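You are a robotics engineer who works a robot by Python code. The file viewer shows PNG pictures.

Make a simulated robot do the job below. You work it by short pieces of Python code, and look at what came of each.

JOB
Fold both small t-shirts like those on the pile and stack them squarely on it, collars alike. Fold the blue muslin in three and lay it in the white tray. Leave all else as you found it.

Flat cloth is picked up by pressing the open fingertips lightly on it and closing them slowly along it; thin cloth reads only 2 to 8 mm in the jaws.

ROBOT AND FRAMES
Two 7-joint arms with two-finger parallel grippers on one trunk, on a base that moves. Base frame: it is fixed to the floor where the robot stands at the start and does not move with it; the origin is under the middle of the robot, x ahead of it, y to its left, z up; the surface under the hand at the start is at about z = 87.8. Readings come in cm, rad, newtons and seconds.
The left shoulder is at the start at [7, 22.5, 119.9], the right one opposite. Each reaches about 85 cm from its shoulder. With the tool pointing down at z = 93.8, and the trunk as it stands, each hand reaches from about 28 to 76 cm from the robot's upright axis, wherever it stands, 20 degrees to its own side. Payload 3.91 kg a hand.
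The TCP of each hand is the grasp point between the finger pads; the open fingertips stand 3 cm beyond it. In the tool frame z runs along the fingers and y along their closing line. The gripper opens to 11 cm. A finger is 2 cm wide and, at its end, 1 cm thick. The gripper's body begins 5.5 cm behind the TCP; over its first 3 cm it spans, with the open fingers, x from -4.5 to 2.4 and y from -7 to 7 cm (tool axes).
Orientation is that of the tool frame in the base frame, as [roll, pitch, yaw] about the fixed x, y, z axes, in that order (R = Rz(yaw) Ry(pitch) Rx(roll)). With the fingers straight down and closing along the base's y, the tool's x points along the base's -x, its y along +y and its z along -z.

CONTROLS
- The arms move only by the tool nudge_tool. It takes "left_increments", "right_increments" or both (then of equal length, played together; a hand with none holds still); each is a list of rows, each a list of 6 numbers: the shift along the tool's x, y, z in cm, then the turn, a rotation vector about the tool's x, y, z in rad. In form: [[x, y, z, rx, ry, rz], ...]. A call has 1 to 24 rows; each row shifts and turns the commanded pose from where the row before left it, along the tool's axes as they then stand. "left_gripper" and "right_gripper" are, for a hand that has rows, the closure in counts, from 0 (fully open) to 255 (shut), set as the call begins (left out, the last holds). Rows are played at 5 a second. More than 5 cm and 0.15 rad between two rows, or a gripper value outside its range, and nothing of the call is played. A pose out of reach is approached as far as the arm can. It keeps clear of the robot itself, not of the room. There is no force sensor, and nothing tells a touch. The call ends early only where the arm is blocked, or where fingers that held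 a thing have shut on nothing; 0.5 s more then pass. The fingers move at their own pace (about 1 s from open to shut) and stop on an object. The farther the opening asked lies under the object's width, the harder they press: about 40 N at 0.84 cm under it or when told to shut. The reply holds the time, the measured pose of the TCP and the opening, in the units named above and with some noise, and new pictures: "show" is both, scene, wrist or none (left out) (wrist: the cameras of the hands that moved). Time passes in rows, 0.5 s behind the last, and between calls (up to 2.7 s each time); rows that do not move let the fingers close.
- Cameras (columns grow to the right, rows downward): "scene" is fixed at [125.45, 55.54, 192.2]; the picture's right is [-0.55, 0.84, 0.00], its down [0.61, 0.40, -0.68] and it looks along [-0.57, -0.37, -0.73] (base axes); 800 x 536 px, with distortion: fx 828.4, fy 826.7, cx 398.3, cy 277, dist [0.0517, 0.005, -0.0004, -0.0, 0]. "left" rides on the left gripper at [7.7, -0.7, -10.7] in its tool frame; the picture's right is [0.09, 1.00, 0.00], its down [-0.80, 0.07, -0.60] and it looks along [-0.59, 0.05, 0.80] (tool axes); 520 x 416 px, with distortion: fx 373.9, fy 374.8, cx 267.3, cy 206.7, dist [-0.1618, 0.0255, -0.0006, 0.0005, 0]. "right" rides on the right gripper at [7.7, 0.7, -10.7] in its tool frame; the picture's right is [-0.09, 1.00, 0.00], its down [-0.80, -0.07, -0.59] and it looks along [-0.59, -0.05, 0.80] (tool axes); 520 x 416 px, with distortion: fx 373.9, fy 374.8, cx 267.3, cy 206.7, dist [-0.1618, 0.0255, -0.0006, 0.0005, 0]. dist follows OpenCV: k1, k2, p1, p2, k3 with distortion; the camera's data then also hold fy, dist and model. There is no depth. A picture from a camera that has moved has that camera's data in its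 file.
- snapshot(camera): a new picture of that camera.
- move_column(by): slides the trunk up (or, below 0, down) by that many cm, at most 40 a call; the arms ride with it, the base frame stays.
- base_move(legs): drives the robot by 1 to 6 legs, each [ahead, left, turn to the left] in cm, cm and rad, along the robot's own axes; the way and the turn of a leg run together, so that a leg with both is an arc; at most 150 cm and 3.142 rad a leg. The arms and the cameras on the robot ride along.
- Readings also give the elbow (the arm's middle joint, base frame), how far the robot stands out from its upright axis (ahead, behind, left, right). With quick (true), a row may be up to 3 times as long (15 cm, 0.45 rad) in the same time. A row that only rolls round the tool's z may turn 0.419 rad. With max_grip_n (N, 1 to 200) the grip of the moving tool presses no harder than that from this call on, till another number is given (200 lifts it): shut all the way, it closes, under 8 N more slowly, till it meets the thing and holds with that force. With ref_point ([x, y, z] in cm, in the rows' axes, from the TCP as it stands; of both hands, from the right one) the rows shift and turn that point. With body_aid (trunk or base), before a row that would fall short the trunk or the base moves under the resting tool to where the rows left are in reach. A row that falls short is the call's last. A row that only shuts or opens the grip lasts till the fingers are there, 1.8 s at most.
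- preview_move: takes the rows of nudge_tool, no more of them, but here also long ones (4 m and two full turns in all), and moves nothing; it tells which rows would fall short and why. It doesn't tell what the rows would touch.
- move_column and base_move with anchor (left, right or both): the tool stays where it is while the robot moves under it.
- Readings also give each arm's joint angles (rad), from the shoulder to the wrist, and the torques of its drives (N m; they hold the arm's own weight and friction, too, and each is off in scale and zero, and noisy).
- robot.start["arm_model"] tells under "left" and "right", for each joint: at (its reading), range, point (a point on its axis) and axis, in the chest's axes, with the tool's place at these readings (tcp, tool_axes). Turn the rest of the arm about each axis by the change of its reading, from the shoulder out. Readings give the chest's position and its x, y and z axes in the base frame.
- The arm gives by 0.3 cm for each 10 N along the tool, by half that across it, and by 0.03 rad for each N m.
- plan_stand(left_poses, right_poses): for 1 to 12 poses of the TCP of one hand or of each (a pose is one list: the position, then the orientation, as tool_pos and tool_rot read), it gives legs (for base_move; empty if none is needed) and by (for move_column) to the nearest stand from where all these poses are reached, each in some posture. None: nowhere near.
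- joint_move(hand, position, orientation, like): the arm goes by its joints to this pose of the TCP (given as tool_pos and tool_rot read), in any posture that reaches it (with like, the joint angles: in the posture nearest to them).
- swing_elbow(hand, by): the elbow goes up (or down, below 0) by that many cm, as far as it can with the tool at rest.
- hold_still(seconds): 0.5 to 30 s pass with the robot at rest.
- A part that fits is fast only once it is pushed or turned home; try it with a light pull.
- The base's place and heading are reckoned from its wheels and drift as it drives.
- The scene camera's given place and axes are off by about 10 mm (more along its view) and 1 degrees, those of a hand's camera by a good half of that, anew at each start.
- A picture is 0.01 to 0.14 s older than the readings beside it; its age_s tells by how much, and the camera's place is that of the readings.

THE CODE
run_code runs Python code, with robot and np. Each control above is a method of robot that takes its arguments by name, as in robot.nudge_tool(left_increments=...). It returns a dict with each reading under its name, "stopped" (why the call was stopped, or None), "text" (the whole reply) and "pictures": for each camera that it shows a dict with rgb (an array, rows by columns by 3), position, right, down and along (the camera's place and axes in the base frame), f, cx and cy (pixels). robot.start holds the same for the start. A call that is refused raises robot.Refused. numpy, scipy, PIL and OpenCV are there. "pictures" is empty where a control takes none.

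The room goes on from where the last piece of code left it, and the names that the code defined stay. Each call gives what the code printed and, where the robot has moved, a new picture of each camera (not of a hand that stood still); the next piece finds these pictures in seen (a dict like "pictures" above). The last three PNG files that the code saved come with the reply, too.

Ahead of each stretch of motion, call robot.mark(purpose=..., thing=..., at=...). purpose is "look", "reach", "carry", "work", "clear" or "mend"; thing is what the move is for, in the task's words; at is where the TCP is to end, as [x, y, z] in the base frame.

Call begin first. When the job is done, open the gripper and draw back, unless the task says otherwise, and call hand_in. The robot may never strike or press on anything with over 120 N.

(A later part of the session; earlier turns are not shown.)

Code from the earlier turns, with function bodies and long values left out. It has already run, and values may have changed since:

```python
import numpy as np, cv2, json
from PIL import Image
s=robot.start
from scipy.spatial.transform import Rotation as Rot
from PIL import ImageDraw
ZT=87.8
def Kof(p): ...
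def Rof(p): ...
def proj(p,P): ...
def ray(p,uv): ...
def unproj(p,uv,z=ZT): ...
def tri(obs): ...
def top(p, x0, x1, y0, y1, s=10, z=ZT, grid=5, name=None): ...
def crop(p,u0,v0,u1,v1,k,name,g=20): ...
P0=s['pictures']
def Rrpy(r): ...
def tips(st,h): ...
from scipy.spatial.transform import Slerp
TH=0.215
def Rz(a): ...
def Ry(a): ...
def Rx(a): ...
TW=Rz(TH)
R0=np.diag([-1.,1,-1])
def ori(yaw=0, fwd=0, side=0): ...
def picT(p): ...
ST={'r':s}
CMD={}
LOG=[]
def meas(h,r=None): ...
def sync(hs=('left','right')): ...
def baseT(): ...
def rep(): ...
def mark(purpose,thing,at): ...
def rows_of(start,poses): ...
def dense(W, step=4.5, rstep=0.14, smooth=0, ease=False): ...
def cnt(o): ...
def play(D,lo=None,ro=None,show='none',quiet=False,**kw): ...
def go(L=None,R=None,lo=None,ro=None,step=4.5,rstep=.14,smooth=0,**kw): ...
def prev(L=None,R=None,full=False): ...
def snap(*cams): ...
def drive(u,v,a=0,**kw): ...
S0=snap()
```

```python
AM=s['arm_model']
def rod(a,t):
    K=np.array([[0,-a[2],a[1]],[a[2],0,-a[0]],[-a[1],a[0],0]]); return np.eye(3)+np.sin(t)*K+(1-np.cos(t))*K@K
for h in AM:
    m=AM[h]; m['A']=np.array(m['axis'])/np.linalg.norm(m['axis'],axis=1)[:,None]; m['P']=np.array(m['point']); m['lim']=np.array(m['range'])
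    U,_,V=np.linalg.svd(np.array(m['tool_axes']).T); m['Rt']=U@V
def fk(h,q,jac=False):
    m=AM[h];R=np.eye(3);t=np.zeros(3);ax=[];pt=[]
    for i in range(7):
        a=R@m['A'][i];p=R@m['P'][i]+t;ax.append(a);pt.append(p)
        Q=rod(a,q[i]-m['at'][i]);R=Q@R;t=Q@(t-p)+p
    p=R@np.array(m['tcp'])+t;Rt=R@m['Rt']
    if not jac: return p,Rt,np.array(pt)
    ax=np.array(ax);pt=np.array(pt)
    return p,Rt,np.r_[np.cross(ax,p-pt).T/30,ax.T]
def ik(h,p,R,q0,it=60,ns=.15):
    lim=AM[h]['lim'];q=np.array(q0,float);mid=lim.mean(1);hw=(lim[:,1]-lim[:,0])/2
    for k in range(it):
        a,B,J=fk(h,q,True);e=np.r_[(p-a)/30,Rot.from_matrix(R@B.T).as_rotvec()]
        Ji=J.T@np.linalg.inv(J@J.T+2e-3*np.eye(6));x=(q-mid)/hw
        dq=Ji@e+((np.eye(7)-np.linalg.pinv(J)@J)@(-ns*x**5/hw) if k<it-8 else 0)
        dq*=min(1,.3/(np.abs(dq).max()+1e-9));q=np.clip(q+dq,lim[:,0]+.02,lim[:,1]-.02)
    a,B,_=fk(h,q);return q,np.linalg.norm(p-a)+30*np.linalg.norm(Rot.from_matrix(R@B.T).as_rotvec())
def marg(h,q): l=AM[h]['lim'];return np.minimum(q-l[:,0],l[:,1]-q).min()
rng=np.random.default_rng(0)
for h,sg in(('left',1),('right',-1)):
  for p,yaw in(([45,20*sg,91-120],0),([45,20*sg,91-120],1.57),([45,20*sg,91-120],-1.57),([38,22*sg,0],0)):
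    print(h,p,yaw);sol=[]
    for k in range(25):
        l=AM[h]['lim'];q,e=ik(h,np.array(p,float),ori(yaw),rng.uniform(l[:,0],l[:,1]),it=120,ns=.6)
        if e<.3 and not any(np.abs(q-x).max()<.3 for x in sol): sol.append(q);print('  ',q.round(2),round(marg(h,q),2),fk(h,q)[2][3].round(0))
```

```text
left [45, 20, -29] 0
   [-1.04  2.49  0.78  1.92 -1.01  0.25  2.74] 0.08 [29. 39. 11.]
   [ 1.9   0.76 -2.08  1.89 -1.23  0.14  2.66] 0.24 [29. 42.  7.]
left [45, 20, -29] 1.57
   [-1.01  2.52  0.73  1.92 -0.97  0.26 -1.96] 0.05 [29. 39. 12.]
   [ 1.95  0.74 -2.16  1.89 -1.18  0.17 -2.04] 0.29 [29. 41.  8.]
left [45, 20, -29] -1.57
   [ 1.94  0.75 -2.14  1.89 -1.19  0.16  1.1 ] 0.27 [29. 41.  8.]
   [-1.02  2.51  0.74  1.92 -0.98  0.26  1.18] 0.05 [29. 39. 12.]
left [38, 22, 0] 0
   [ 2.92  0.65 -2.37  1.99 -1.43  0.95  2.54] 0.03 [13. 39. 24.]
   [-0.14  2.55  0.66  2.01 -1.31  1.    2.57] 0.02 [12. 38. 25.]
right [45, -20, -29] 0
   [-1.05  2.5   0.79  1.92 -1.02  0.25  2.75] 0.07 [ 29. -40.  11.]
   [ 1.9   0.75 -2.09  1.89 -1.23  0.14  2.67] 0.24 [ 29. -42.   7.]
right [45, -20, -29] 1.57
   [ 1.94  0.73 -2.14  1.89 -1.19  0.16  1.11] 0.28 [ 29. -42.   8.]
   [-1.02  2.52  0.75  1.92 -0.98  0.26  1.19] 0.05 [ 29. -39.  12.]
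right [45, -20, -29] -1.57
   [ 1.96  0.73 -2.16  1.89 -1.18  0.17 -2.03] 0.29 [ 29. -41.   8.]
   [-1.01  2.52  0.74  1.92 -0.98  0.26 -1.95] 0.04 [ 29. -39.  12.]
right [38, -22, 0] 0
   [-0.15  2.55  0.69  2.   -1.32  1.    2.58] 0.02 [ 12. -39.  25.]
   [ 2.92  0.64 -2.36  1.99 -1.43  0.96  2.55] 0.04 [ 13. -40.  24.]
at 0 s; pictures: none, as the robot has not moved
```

```python
import time
t0=time.time()
QA=np.array([1.9,.75,-2.09,1.89,-1.23,.14,1.1]);QB=np.array([-.5,2.3,.3,1.92,-1.0,.25,1.1])
for nm,q0 in(('A',QA),('B',QB)):
  for z in(-50,-40,-29,-15,0):
    print(nm,'z',z,' y=',list(range(50,-31,-10)))
    for x in(75,70,65,60,50,40,30,25):
        row=''
        for y in range(50,-31,-10):
            q,e=ik('left',np.array([x,y,z],float),ori(-1.57),q0,it=40,ns=.5)
            row+=(' %4.2f'%marg('left',q) if e<.3 else '   . ')
        print(x,row)
print(time.time()-t0)
```

```text
A z -50  y= [50, 40, 30, 20, 10, 0, -10, -20, -30]
75    .    .    .    .    .    .    .    .    . 
70    .    .    .    .    .    .    .    .    . 
65    .    .    .    .    .    .    .    .    . 
60    .  0.05 0.41 0.42 0.18   .    .    .    . 
50  0.46 0.45 0.43 0.41 0.38 0.34   .    .    . 
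40  0.53 0.51 0.46 0.42 0.39 0.35 0.24   .    . 
30  0.69 0.65 0.55 0.44 0.38 0.34 0.26   .    . 
25  0.80 0.58 0.46 0.45 0.36 0.32 0.24   .    . 
A z -40  y= [50, 40, 30, 20, 10, 0, -10, -20, -30]
75    .    .    .    .    .    .    .    .    . 
70    .    .    .    .    .    .    .    .    . 
65    .    .  0.11 0.17   .    .    .    .    . 
60    .  0.31 0.31 0.31 0.30 0.13   .    .    . 
50  0.31 0.31 0.32 0.34 0.35 0.33 0.13   .    . 
40  0.31 0.30 0.30 0.32 0.35 0.36 0.25   .    . 
30  0.41 0.37 0.29 0.28 0.34 0.36 0.24   .    . 
25  0.51 0.33 0.19 0.16 0.25 0.35 0.19   .    . 
A z -29  y= [50, 40, 30, 20, 10, 0, -10, -20, -30]
75    .    .    .    .    .    .    .    .    . 
70    .    .    .    .    .    .    .    .    . 
65    .    .  0.24 0.27 0.15   .    .    .    . 
60  0.07 0.21 0.25 0.28 0.30 0.24   .    .    . 
50  0.14 0.17 0.22 0.29 0.34 0.35 0.17   .    . 
40    .  0.04 0.14 0.25 0.34 0.39 0.26   .    . 
30  0.24 0.07   .  0.07 0.16 0.36 0.25   .    . 
25  0.40 0.13   .    .    .  0.24 0.20   .    . 
A z -15  y= [50, 40, 30, 20, 10, 0, -10, -20, -30]
75    .    .    .    .    .    .    .    .    . 
70    .    .    .    .    .    .    .    .    . 
65    .    .    .    .    .    .    .    .    . 
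60    .  0.03 0.12 0.19 0.22 0.14   .    .    . 
50    .  0.05 0.14 0.23 0.31 0.35 0.15   .    . 
40    .    .  0.02 0.18 0.30 0.38 0.30   .    . 
30  0.02   .    .    .  0.10 0.32 0.34 0.02   . 
25  0.19 0.08   .    .    .  0.19 0.33 0.02   . 
A z 0  y= [50, 40, 30, 20, 10, 0, -10, -20, -30]
75    .    .    .    .    .    .    .    .    . 
70    .    .    .    .    .    .    .    .    . 
65    .    .    .    .    .    .    .    .    . 
60    .    .    .    .    .    .    .    .    . 
50    .    .    .  0.06 0.19 0.24 0.05   .    . 
40    .    .    .  0.10 0.21 0.28 0.25   .    . 
30    .    .    .    .  0.15 0.26 0.28 0.06   . 
25    .    .    .    .  0.15 0.27 0.28 0.10   . 
B z -50  y= [50, 40, 30, 20, 10, 0, -10, -20, -30]
75    .    .    .    .    .    .    .    .    . 
70    .    .    .    .    .    .    .    .    . 
65    .    .    .    .    .    .    .    .    . 
60    .    .    .    .    .    .    .    .    . 
50    .    .    .    .    .    .    .    .    . 
40    .    .    .    .    .    .    .    .    . 
30    .    .    .    .    .    .    .    .    . 
25  0.79   .    .    .    .    .    .    .    . 
B z -40  y= [50, 40, 30, 20, 10, 0, -10, -20, -30]
75    .    .    .    .    .    .    .    .    . 
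70    .    .    .    .    .    .    .    .    . 
65    .    .    .    .    .    .    .    .    . 
60    .    .    .    .    .    .    .    .    . 
50    .    .    .    .    .    .    .    .    . 
40  0.21 0.16 0.04   .    .    .    .    .    . 
30  0.65 0.44 0.17   .    .    .    .    .    . 
25  0.54 0.31 0.16   .    .    .    .    .    . 
B z -29  y= [50, 40, 30, 20, 10, 0, -10, -20, -30]
75    .    .    .    .    .    .    .    .    . 
70    .    .    .    .    .    .    .    .    . 
65    .    .    .    .    .    .    .    .    . 
60    .    .    .    .    .    .    .    .    . 
50  0.24 0.23 0.13   .    .    .    .    .    . 
40  0.49 0.44 0.32 0.12   .    .    .    .    . 
30  0.50 0.25 0.09 0.05   .    .    .    .    . 
25  0.39 0.12   .    .    .    .    .    .    . 
B z -15  y= [50, 40, 30, 20, 10, 0, -10, -20, -30]
75    .    .    .    .    .    .    .    .    . 
70    .    .    .    .    .    .    .    .    . 
65    .    .    .    .    .    .    .    .    . 
60    .    .    .    .    .    .    .    .    . 
50  0.16 0.15 0.09   .    .    .    .    .    . 
40  0.28 0.28 0.25 0.13   .    .    .    .    . 
30  0.25 0.21 0.04   .  0.02   .    .    .    . 
25  0.19 0.07   .    .    .    .    .    .    . 
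B z 0  y= [50, 40, 30, 20, 10, 0, -10, -20, -30]
75    .    .    .    .    .    .    .    .    . 
70    .    .    .    .    .    .    .    .    . 
65    .    .    .    .    .    .    .    .    . 
60    .    .    .    .    .    .    .    .    . 
50    .    .    .    .    .    .    .    .    . 
40    .  0.02 0.02   .    .    .    .    .    . 
30    .  0.02 0.05 0.09   .    .    .    .    . 
25    .    .  0.04 0.10 0.06   .    .    .    . 
7.054229974746704
at 0 s; pictures: none, as the robot has not moved
```

```python
def chest():
    r=ST['r']; return TW.T@np.array(r['chest position']),TW.T@np.array(r['chest axes']).T
def look_ori(yaw,tilt): return Rz(yaw)@Ry(-tilt)@R0
def jm(h,p,R,q0=None):
    c,C=chest(); q0=QA if q0 is None else q0
    best=None
    for q7 in(-2,0,2):
        qq=np.array(q0,float);qq[6]=q7
        q,e=ik(h,C.T@(np.array(p,float)-c),C.T@R,qq,it=100,ns=.5)
        if best is None or e<best[1]-.05: best=(q,e)
    print('jm',h,best[0].round(2),round(best[1],2))
    r=robot.joint_move(hand=h,position=[float(v) for v in TW@np.array(p,float)],orientation=[float(v) for v in Rot.from_matrix(TW@R).as_euler('xyz')],like=[float(v) for v in best[0]])
    ST['r']=r; CMD[h]=(np.array(p,float),R); rep(); return r
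for h,p,R in(('left',[44,14,-4],look_ori(-.5,.15)),('right',[44,-14,-4],look_ori(-1.1,.12))):
    for q7 in(-2,2):
        qq=QA.copy();qq[6]=q7
        q,e=ik(h,np.array(p,float),R,qq,it=100,ns=.5);print(h,q.round(2),e,marg(h,q))
Rb=Rz(-TH)
mark('look','yellow t-shirt and pile',Rb@[44,14,124])
ST['r']=robot.move_column(by=8); sync(); rep()
jm('left',Rb@[44,14,124],Rb@look_ori(-.5,.15))
mark('look','pile',Rb@[44,-14,124])
prev(R=[(Rb@[44,-14,124],Rb@look_ori(-1.1,.12))])
```

```text
left [ 2.95  0.13 -2.55  2.07 -0.19  0.97 -2.98] 21.512316510832598 0.020000000000000018
left [ 2.6   0.62 -2.11  1.93 -1.27  0.69  2.32] 1.2851970234900294e-14 0.1926896685843269
right [ 2.7   0.34 -2.29  1.84 -1.22  0.86 -2.38] 2.2921942420434343e-14 0.241264172622911
right [ 2.43  0.47 -1.92  1.8  -1.45  0.61  2.98] 32.17913033217947 0.020000000000000018
left [ 47.96  33.16 112.51] err [0. 0. 0.] 0.0 open 11.02 q [-0.1   2.27 -0.02  1.96 -1.14  0.58  2.12] elb [ 20.  42. 147.]
right [ 30.71  -3.1  122.77] err [0. 0. 0.] 0.0 open 11.02 q [ 2.72  0.18 -1.88  2.03 -0.88  0.96 -2.69] elb [ 14. -30. 155.]
t 1.5 base [-0.015  0.024 -0.218] chest z 127.86 stopped None
jm left [ 2.61  0.61 -2.1   1.94 -1.28  0.7   2.33] 0.0
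left [ 45.93   4.29 124.08] err [-0.04 -0.    0.08] 0.003 open 11.02 q [ 2.63  0.61 -2.11  1.96 -1.26  0.71  2.35] elb [ 28.  33. 150.]
right [ 30.7   -3.18 122.85] err [-0.01 -0.08  0.08] 0.0 open 11.02 q [ 2.72  0.18 -1.88  2.02 -0.88  0.96 -2.69] elb [ 14. -30. 155.]
t 8.1 base [-0.015  0.024 -0.218] chest z 127.88 stopped None
every row is in reach
at 8 s; pictures: scene, right, left
```

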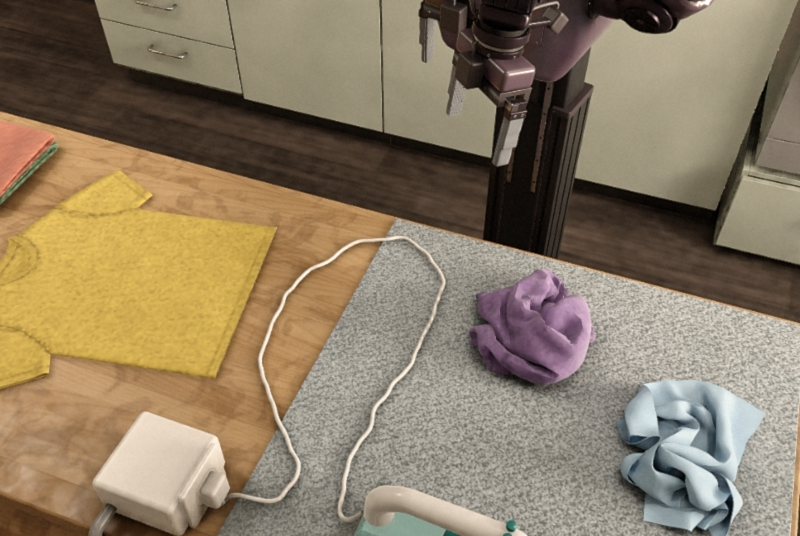

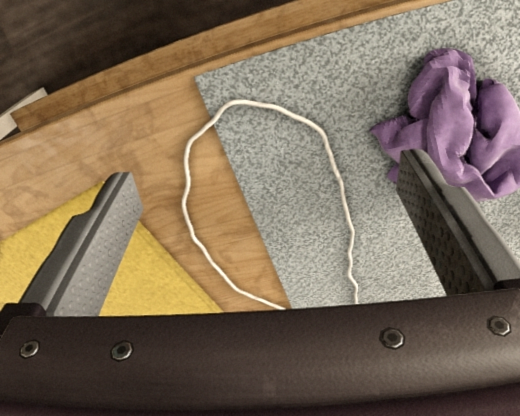

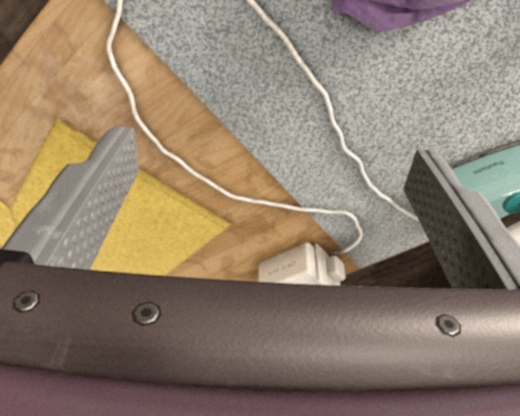

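```python
S1=snap()
go(R=[(Rb@[44,-14,124],Rb@look_ori(-1.1,.12))])
S2=snap()
mark('reach','yellow t-shirt',[45,-68,124])
drive(1.5,-54,0)
S3=snap()
top(S3['right'],20,115,-150,-30,s=11,name='a.png',grid=10)
top(S3['left'],20,115,-110,0,s=11,name='b.png',grid=10)
top(S2['right'],20,115,-110,0,s=11,name='c.png',grid=10)
```

```text
left [ 45.92   4.22 124.02] err [-0.06 -0.07  0.02] 0.002 open 11.02 q [ 2.63  0.62 -2.11  1.96 -1.26  0.71  2.35] elb [ 28.  33. 150.]
right [ 39.86 -23.17 124.12] err [-0.14 -0.1   0.12] 0.001 open 11.02 q [ 2.7   0.39 -2.24  1.87 -1.28  0.84 -2.39] elb [ 13. -36. 153.]
t 10.8 base [-0.015  0.024 -0.218] chest z 127.9 stopped None
left [ 45.5  -39.18 124.01] err [0. 0. 0.] 0.0 open 11.02 q [ 2.63  0.62 -2.11  1.96 -1.26  0.71  2.35] elb [ 21. -15. 150.]
right [ 45.87 -67.26 124.06] err [0. 0. 0.] 0.0 open 11.02 q [ 2.7   0.39 -2.24  1.87 -1.28  0.84 -2.39] elb [ 23. -86. 153.]
t 14.6 base [ 1.6020e+00 -5.3596e+01  1.7000e-02] chest z 127.9 stopped None
at 15 s; pictures: scene, right, left, a.png, b.png, c.png
```

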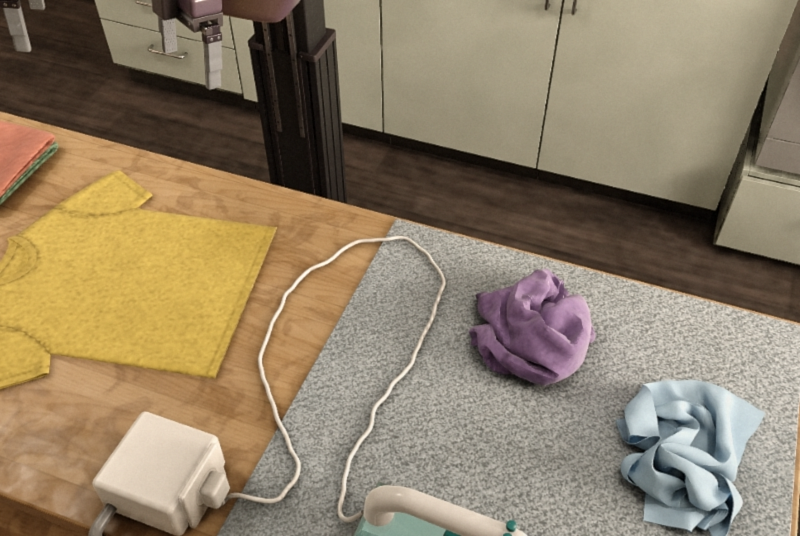

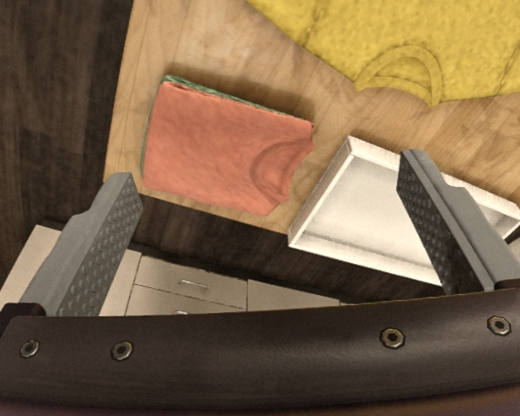

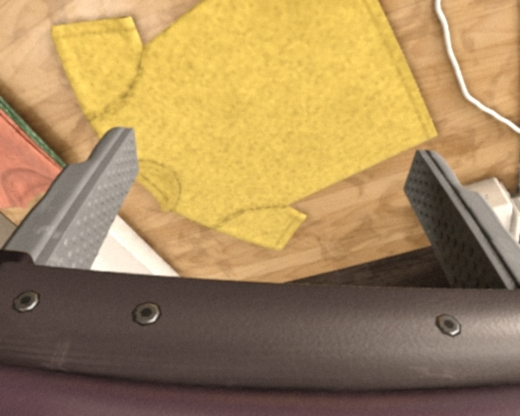

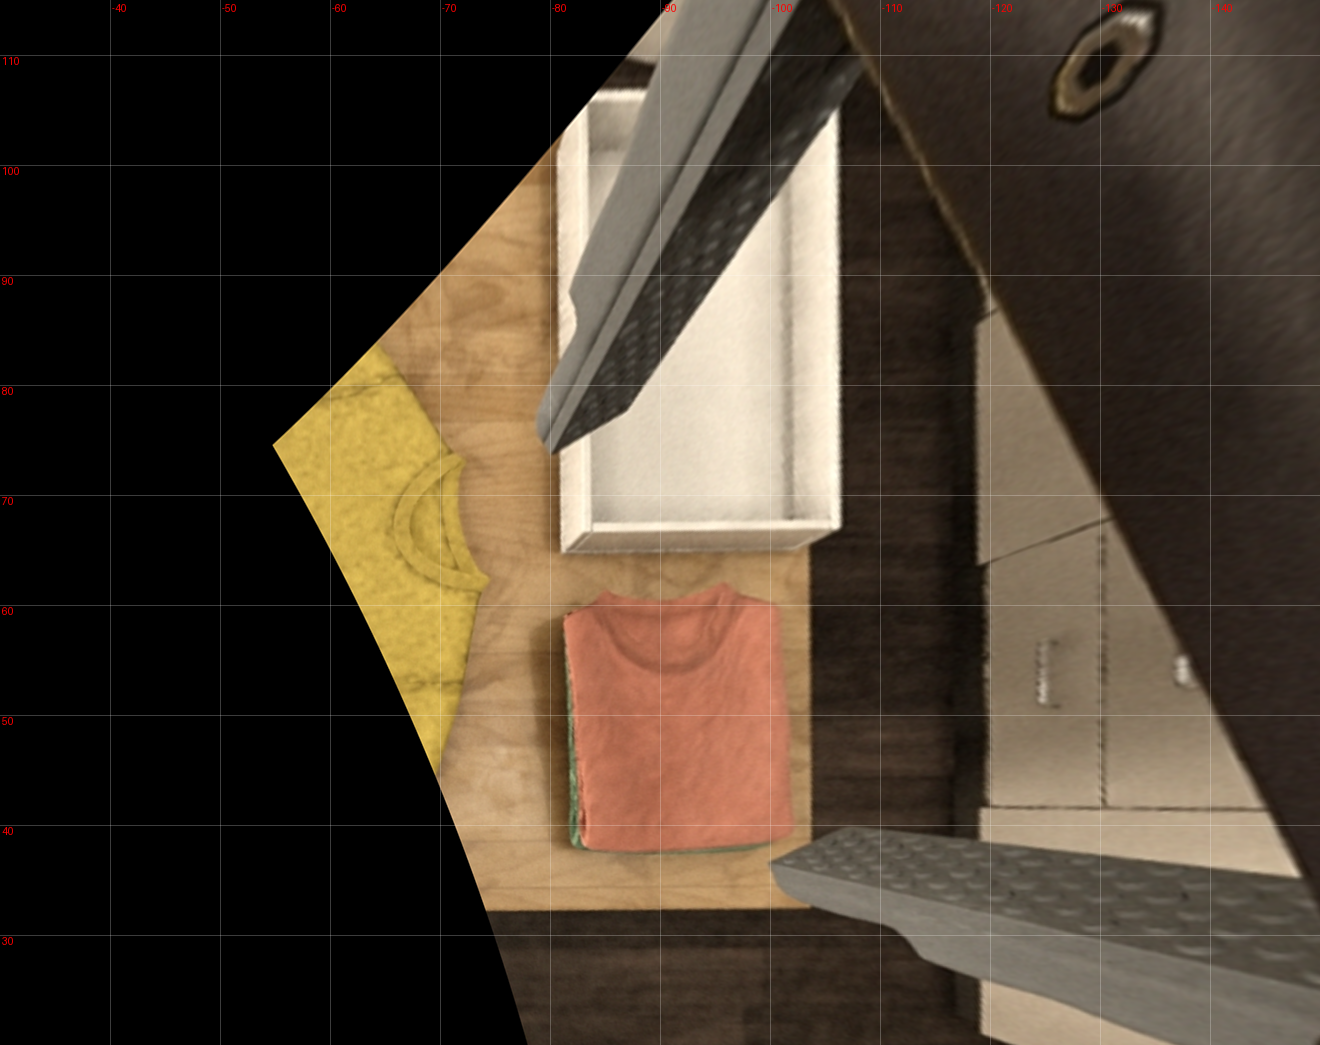

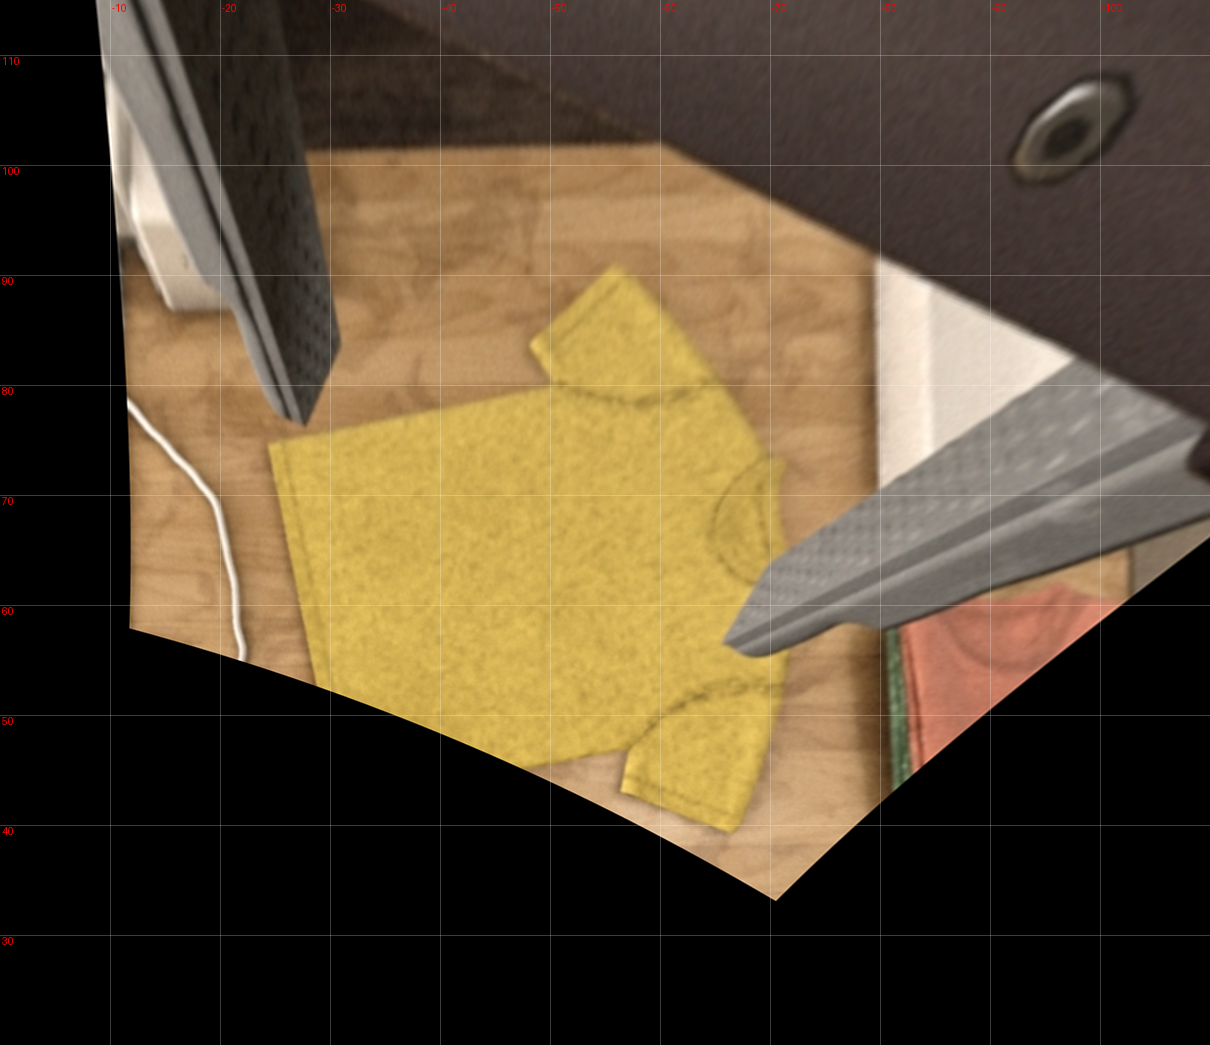

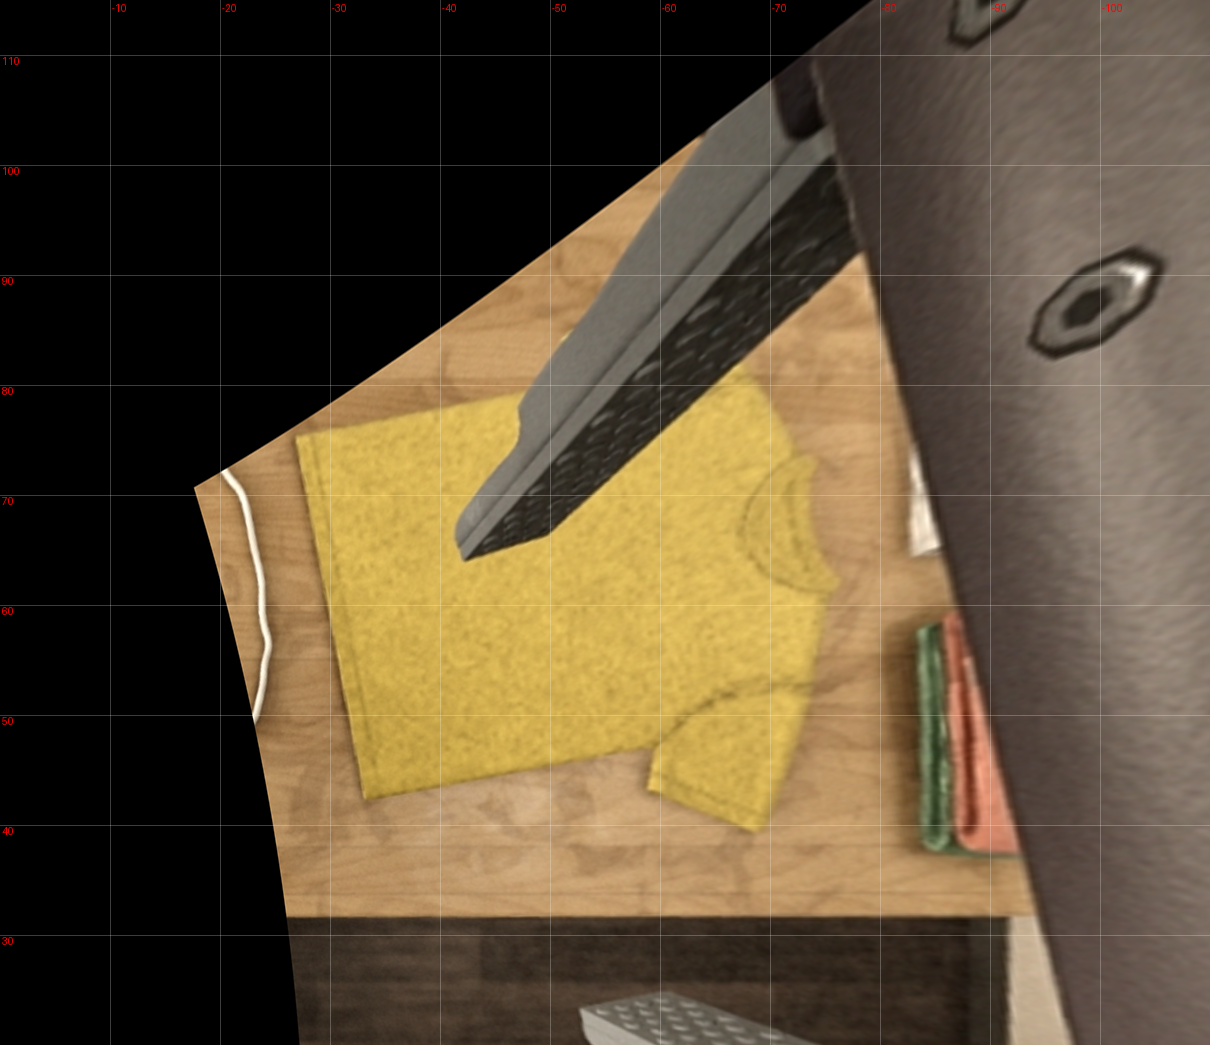

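```python
def sheet(items,name,H=None):
    ims=[]
    for it in items:
        if isinstance(it,str): ims.append(Image.open(it).convert('RGB'))
        else: ims.append(Image.fromarray(it))
    W=sum(i.width for i in ims);Hh=max(i.height for i in ims);I=Image.new('RGB',(W,Hh));x=0
    for i in ims: I.paste(i,(x,0));x+=i.width
    I.save(name)
crop(S3['right'],130,20,460,240,5,'a.png')
crop(S0['right'],0,60,120,180,6,'t1.png');crop(S1['right'],0,60,120,180,6,'t2.png');sheet(['t1.png','t2.png'],'b.png')
crop(S2['right'],0,0,520,330,3,'c.png')
print(ST['r']['stands out'])
```

```text
[51.0, 26.0, 46.0, 40.0]
at 15 s; pictures: t2.png, b.png, c.png
```

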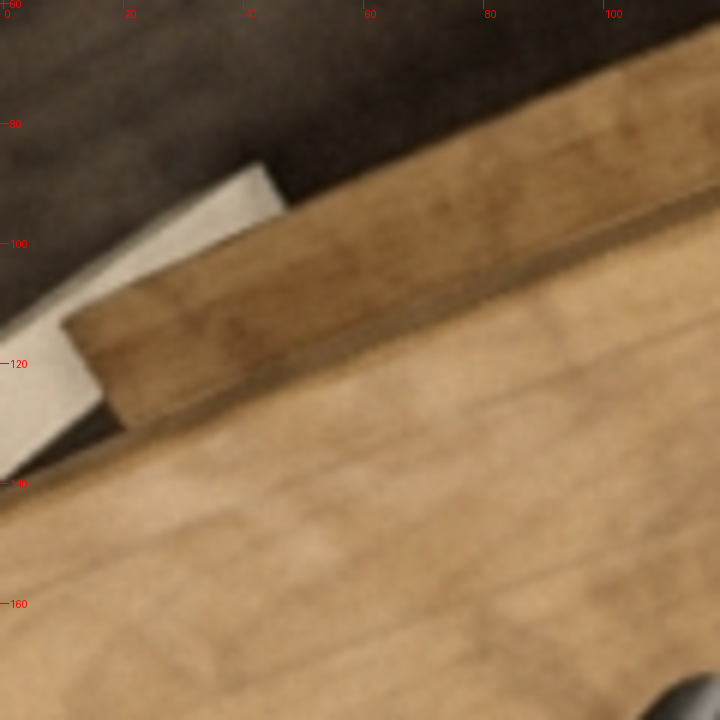

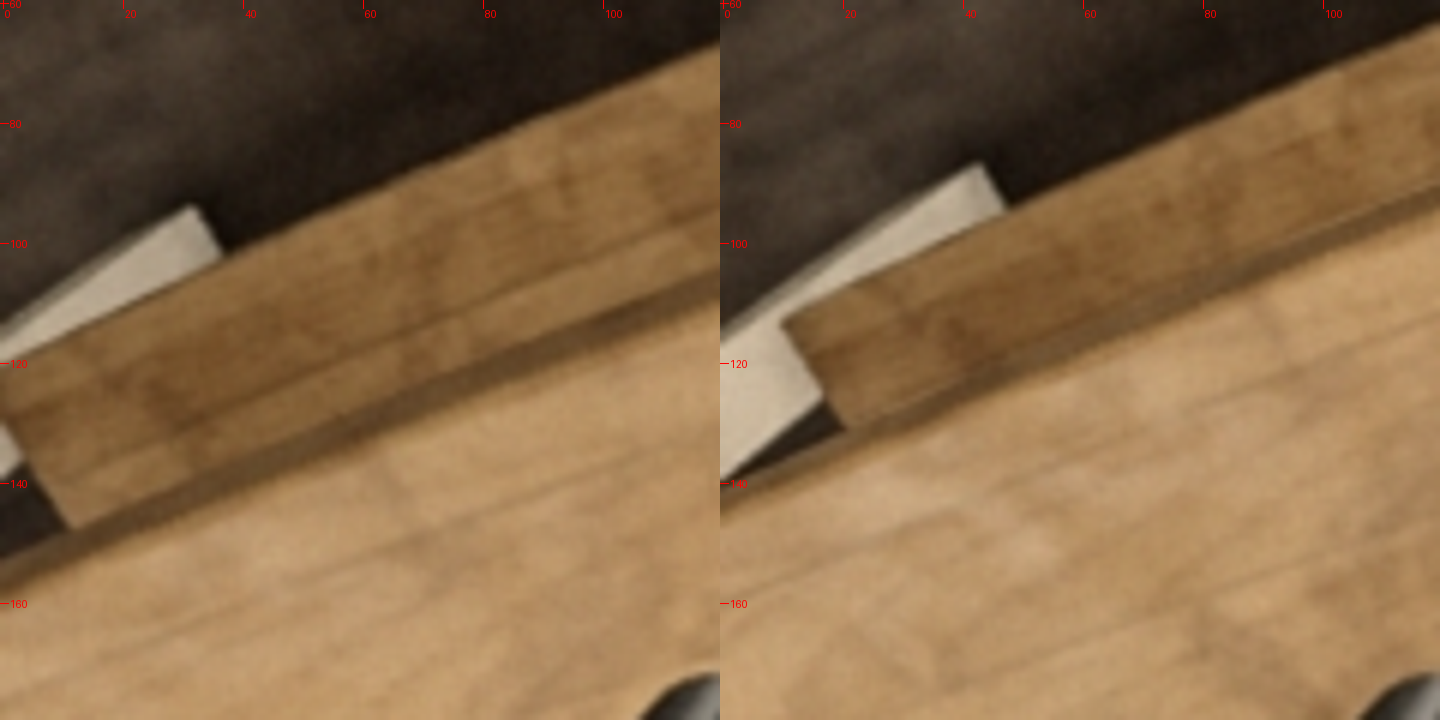

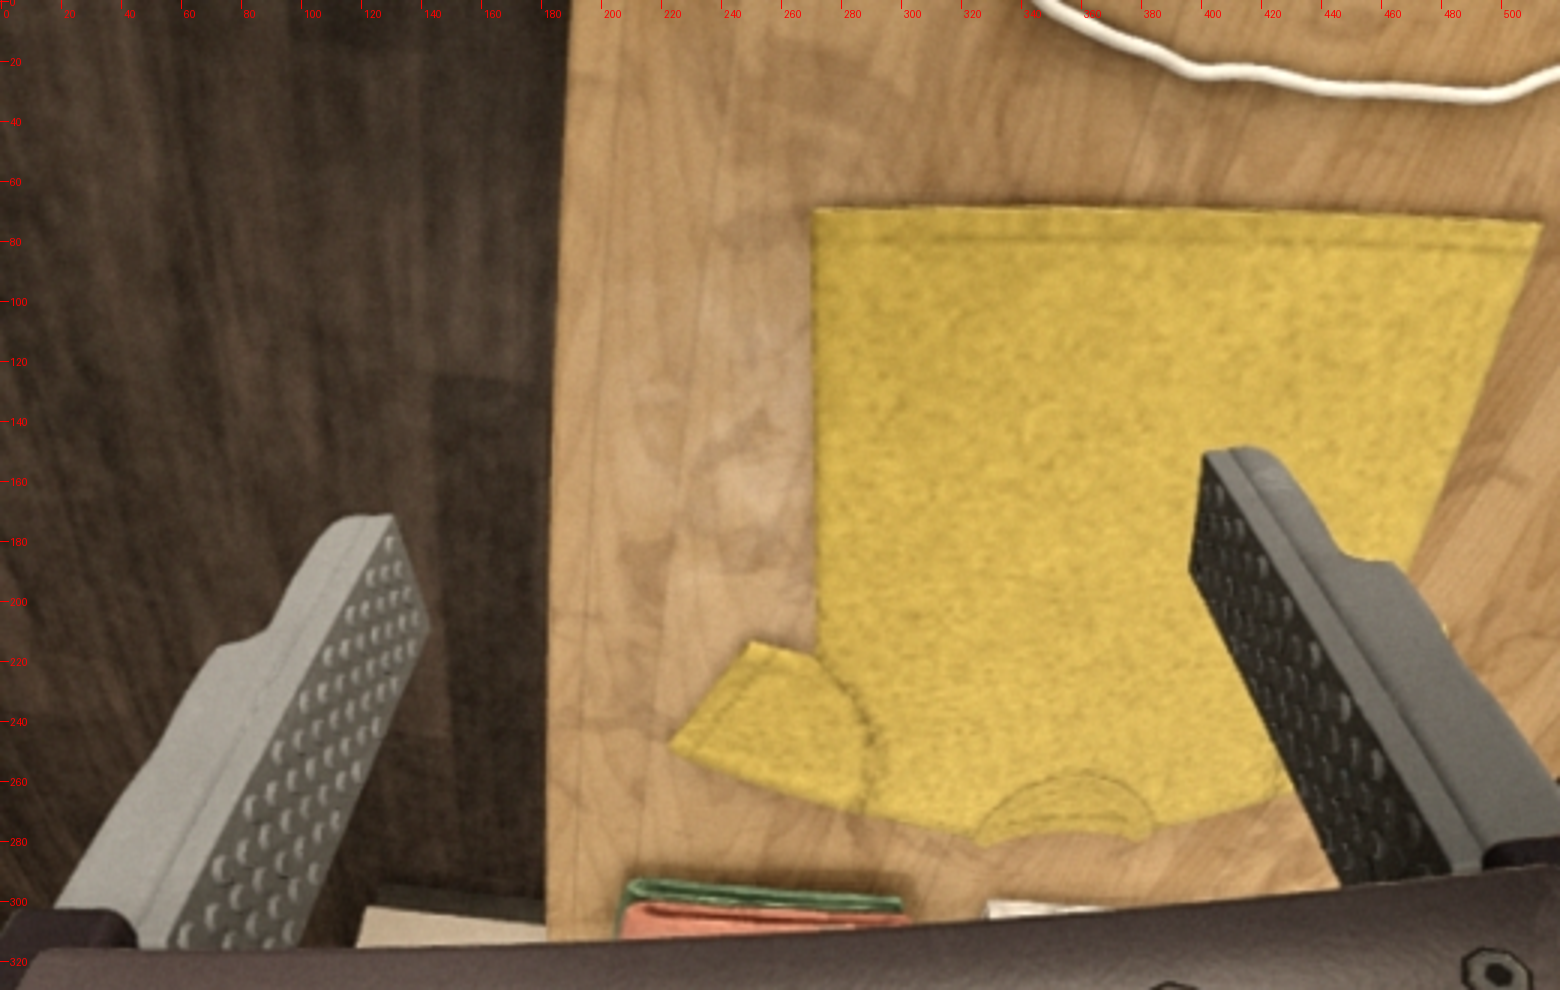

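```python
print('white corner',tri([(S0['right'],(31.5,93.5)),(S1['right'],(43,86.5))]), unproj(S1['right'],(43,86.5),3))
print('wood corner',tri([(S0['right'],(-2,122)),(S1['right'],(9.5,113))]))
for z in(80,60,40,20,10,0): print(z,unproj(S1['right'],[(9.5,113),(20,130),(119,63),(43,86.5),(0,116),(0,139),(17,125)],z)[:,:2].round(0).tolist())
print(S1['right']['position'])
crop(S3['right'],130,20,460,240,5,'a.png')
crop(S1['right'],0,0,400,170,4,'b.png')
crop(S2['right'],190,270,350,330,9,'c.png')
```

```text
white corner (array([ 36.26196428, -92.13370642,   4.37079374]), [0.08474474315011615, 0.08474474315012645]) [[ 36.48604982 -93.09315097   3.        ]]
wood corner (array([  39.68493967, -109.72863388,    7.48929444]), [0.11492128202021584, 0.11492128202021701])
80 [[30.0, -47.0], [33.0, -47.0], [30.0, -25.0], [29.0, -39.0], [30.0, -49.0], [33.0, -52.0], [32.0, -47.0]]
60 [[33.0, -64.0], [37.0, -65.0], [32.0, -35.0], [31.0, -53.0], [32.0, -67.0], [37.0, -71.0], [36.0, -64.0]]
40 [[35.0, -82.0], [41.0, -82.0], [35.0, -44.0], [33.0, -67.0], [35.0, -85.0], [41.0, -90.0], [39.0, -82.0]]
20 [[38.0, -99.0], [45.0, -99.0], [37.0, -53.0], [35.0, -81.0], [37.0, -103.0], [45.0, -109.0], [43.0, -99.0]]
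10 [[39.0, -108.0], [47.0, -108.0], [39.0, -57.0], [36.0, -88.0], [39.0, -112.0], [47.0, -119.0], [45.0, -108.0]]
0 [[41.0, -116.0], [49.0, -116.0], [40.0, -62.0], [37.0, -95.0], [40.0, -121.0], [49.0, -129.0], [46.0, -116.0]]
[ 23.17482859  -0.8846581  133.54      ]
at 15 s; pictures: a.png, b.png, c.png
```

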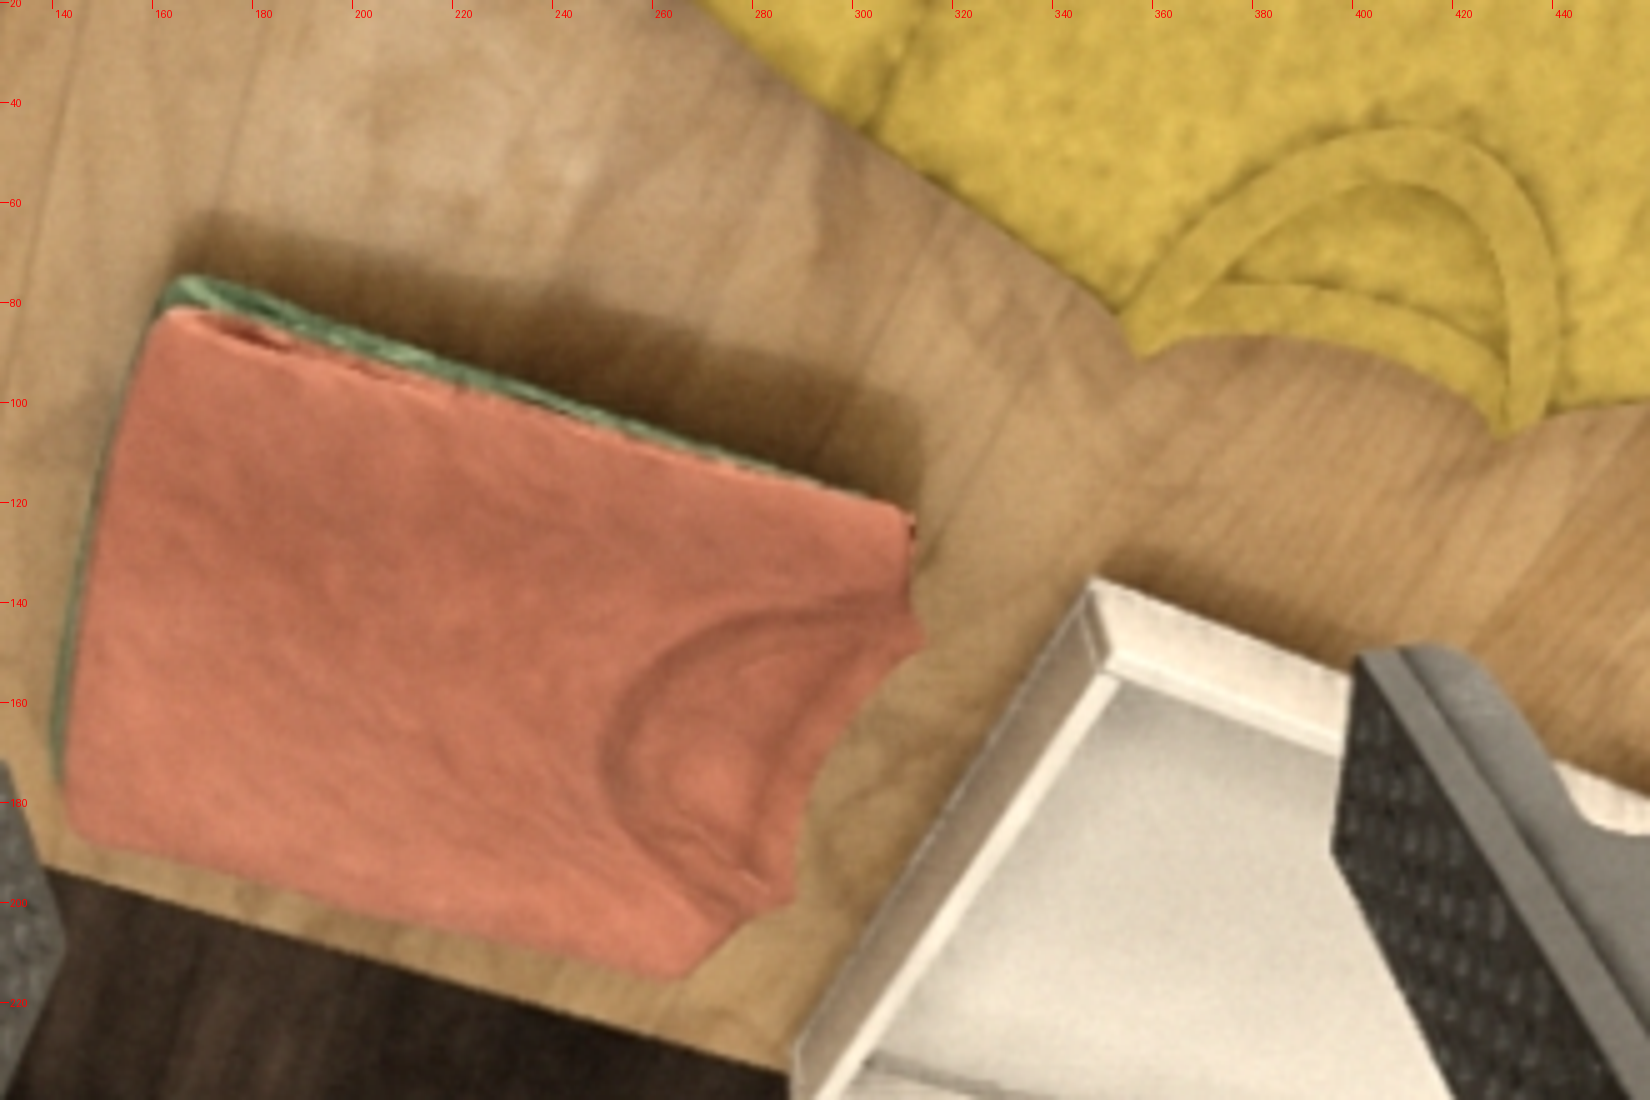

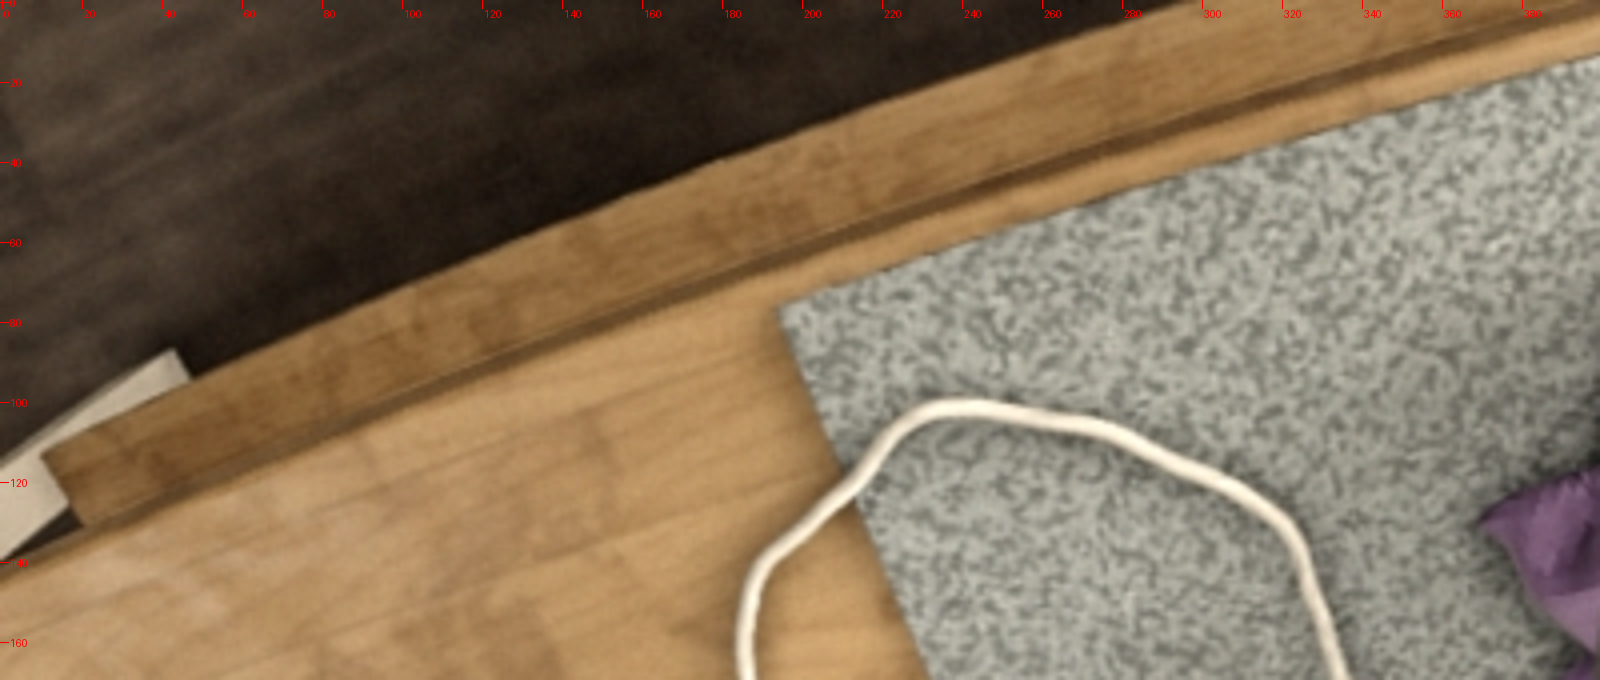

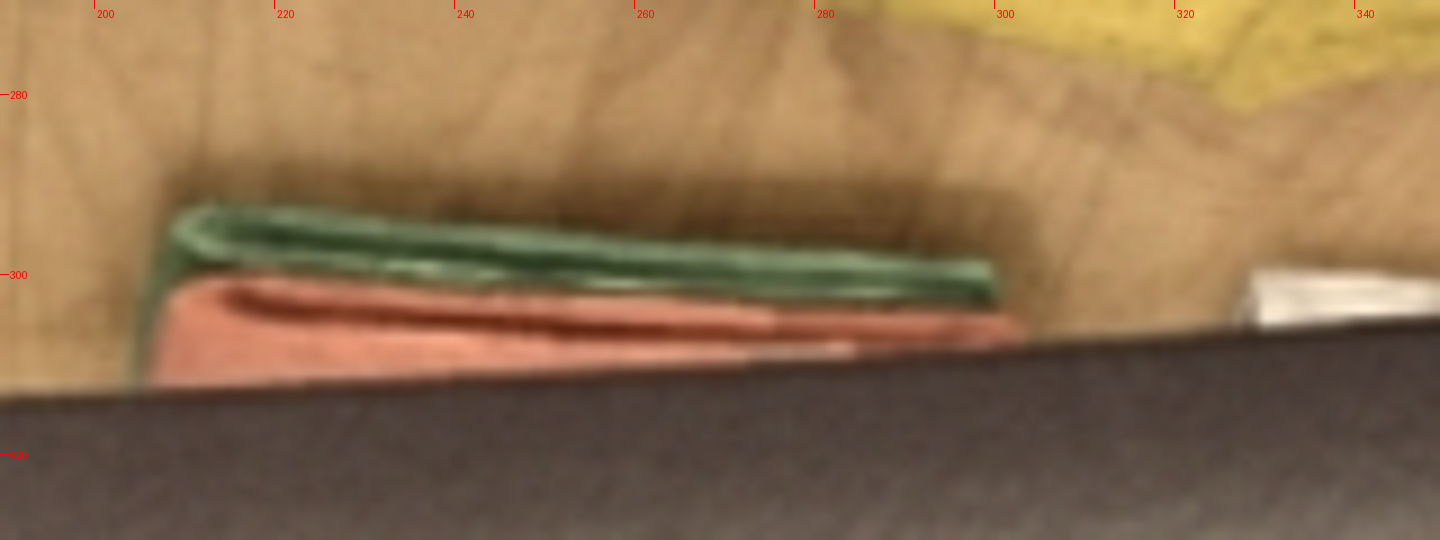

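```python
Lw=[([31,-43,123],ori(-1.57))];Rw=[([47,-72,120],ori(-2.1,.1))]
r=prev(Lw,Rw)
if 'every row' in r['text']:
    mark('look','room between base and table',[31,-43,123])
    go(Lw,Rw)
    S4=snap()
    top(S4['left'],-30,60,-110,-20,s=10,z=28,name='a.png',grid=10)
    top(S4['right'],20,80,-120,-60,s=15,z=91.5,name='b.png',grid=5)
```

```text
every row is in reach
left [ 31.01 -42.94 122.94] err [ 0.01  0.06 -0.06] 0.007 open 11.02 q [ 2.73  0.65 -1.87  2.33 -1.21  0.94  1.7 ] elb [ 19. -14. 151.]
right [ 46.98 -71.98 120.04] err [-0.02  0.02  0.04] 0.004 open 11.02 q [ 2.58  0.68 -2.2   1.97 -1.31  0.61 -1.44] elb [ 24. -93. 148.]
t 17.2 base [ 1.6100e+00 -5.3608e+01  1.7000e-02] chest z 127.85 stopped None
at 17 s; pictures: scene, right, left, a.png, b.png
```

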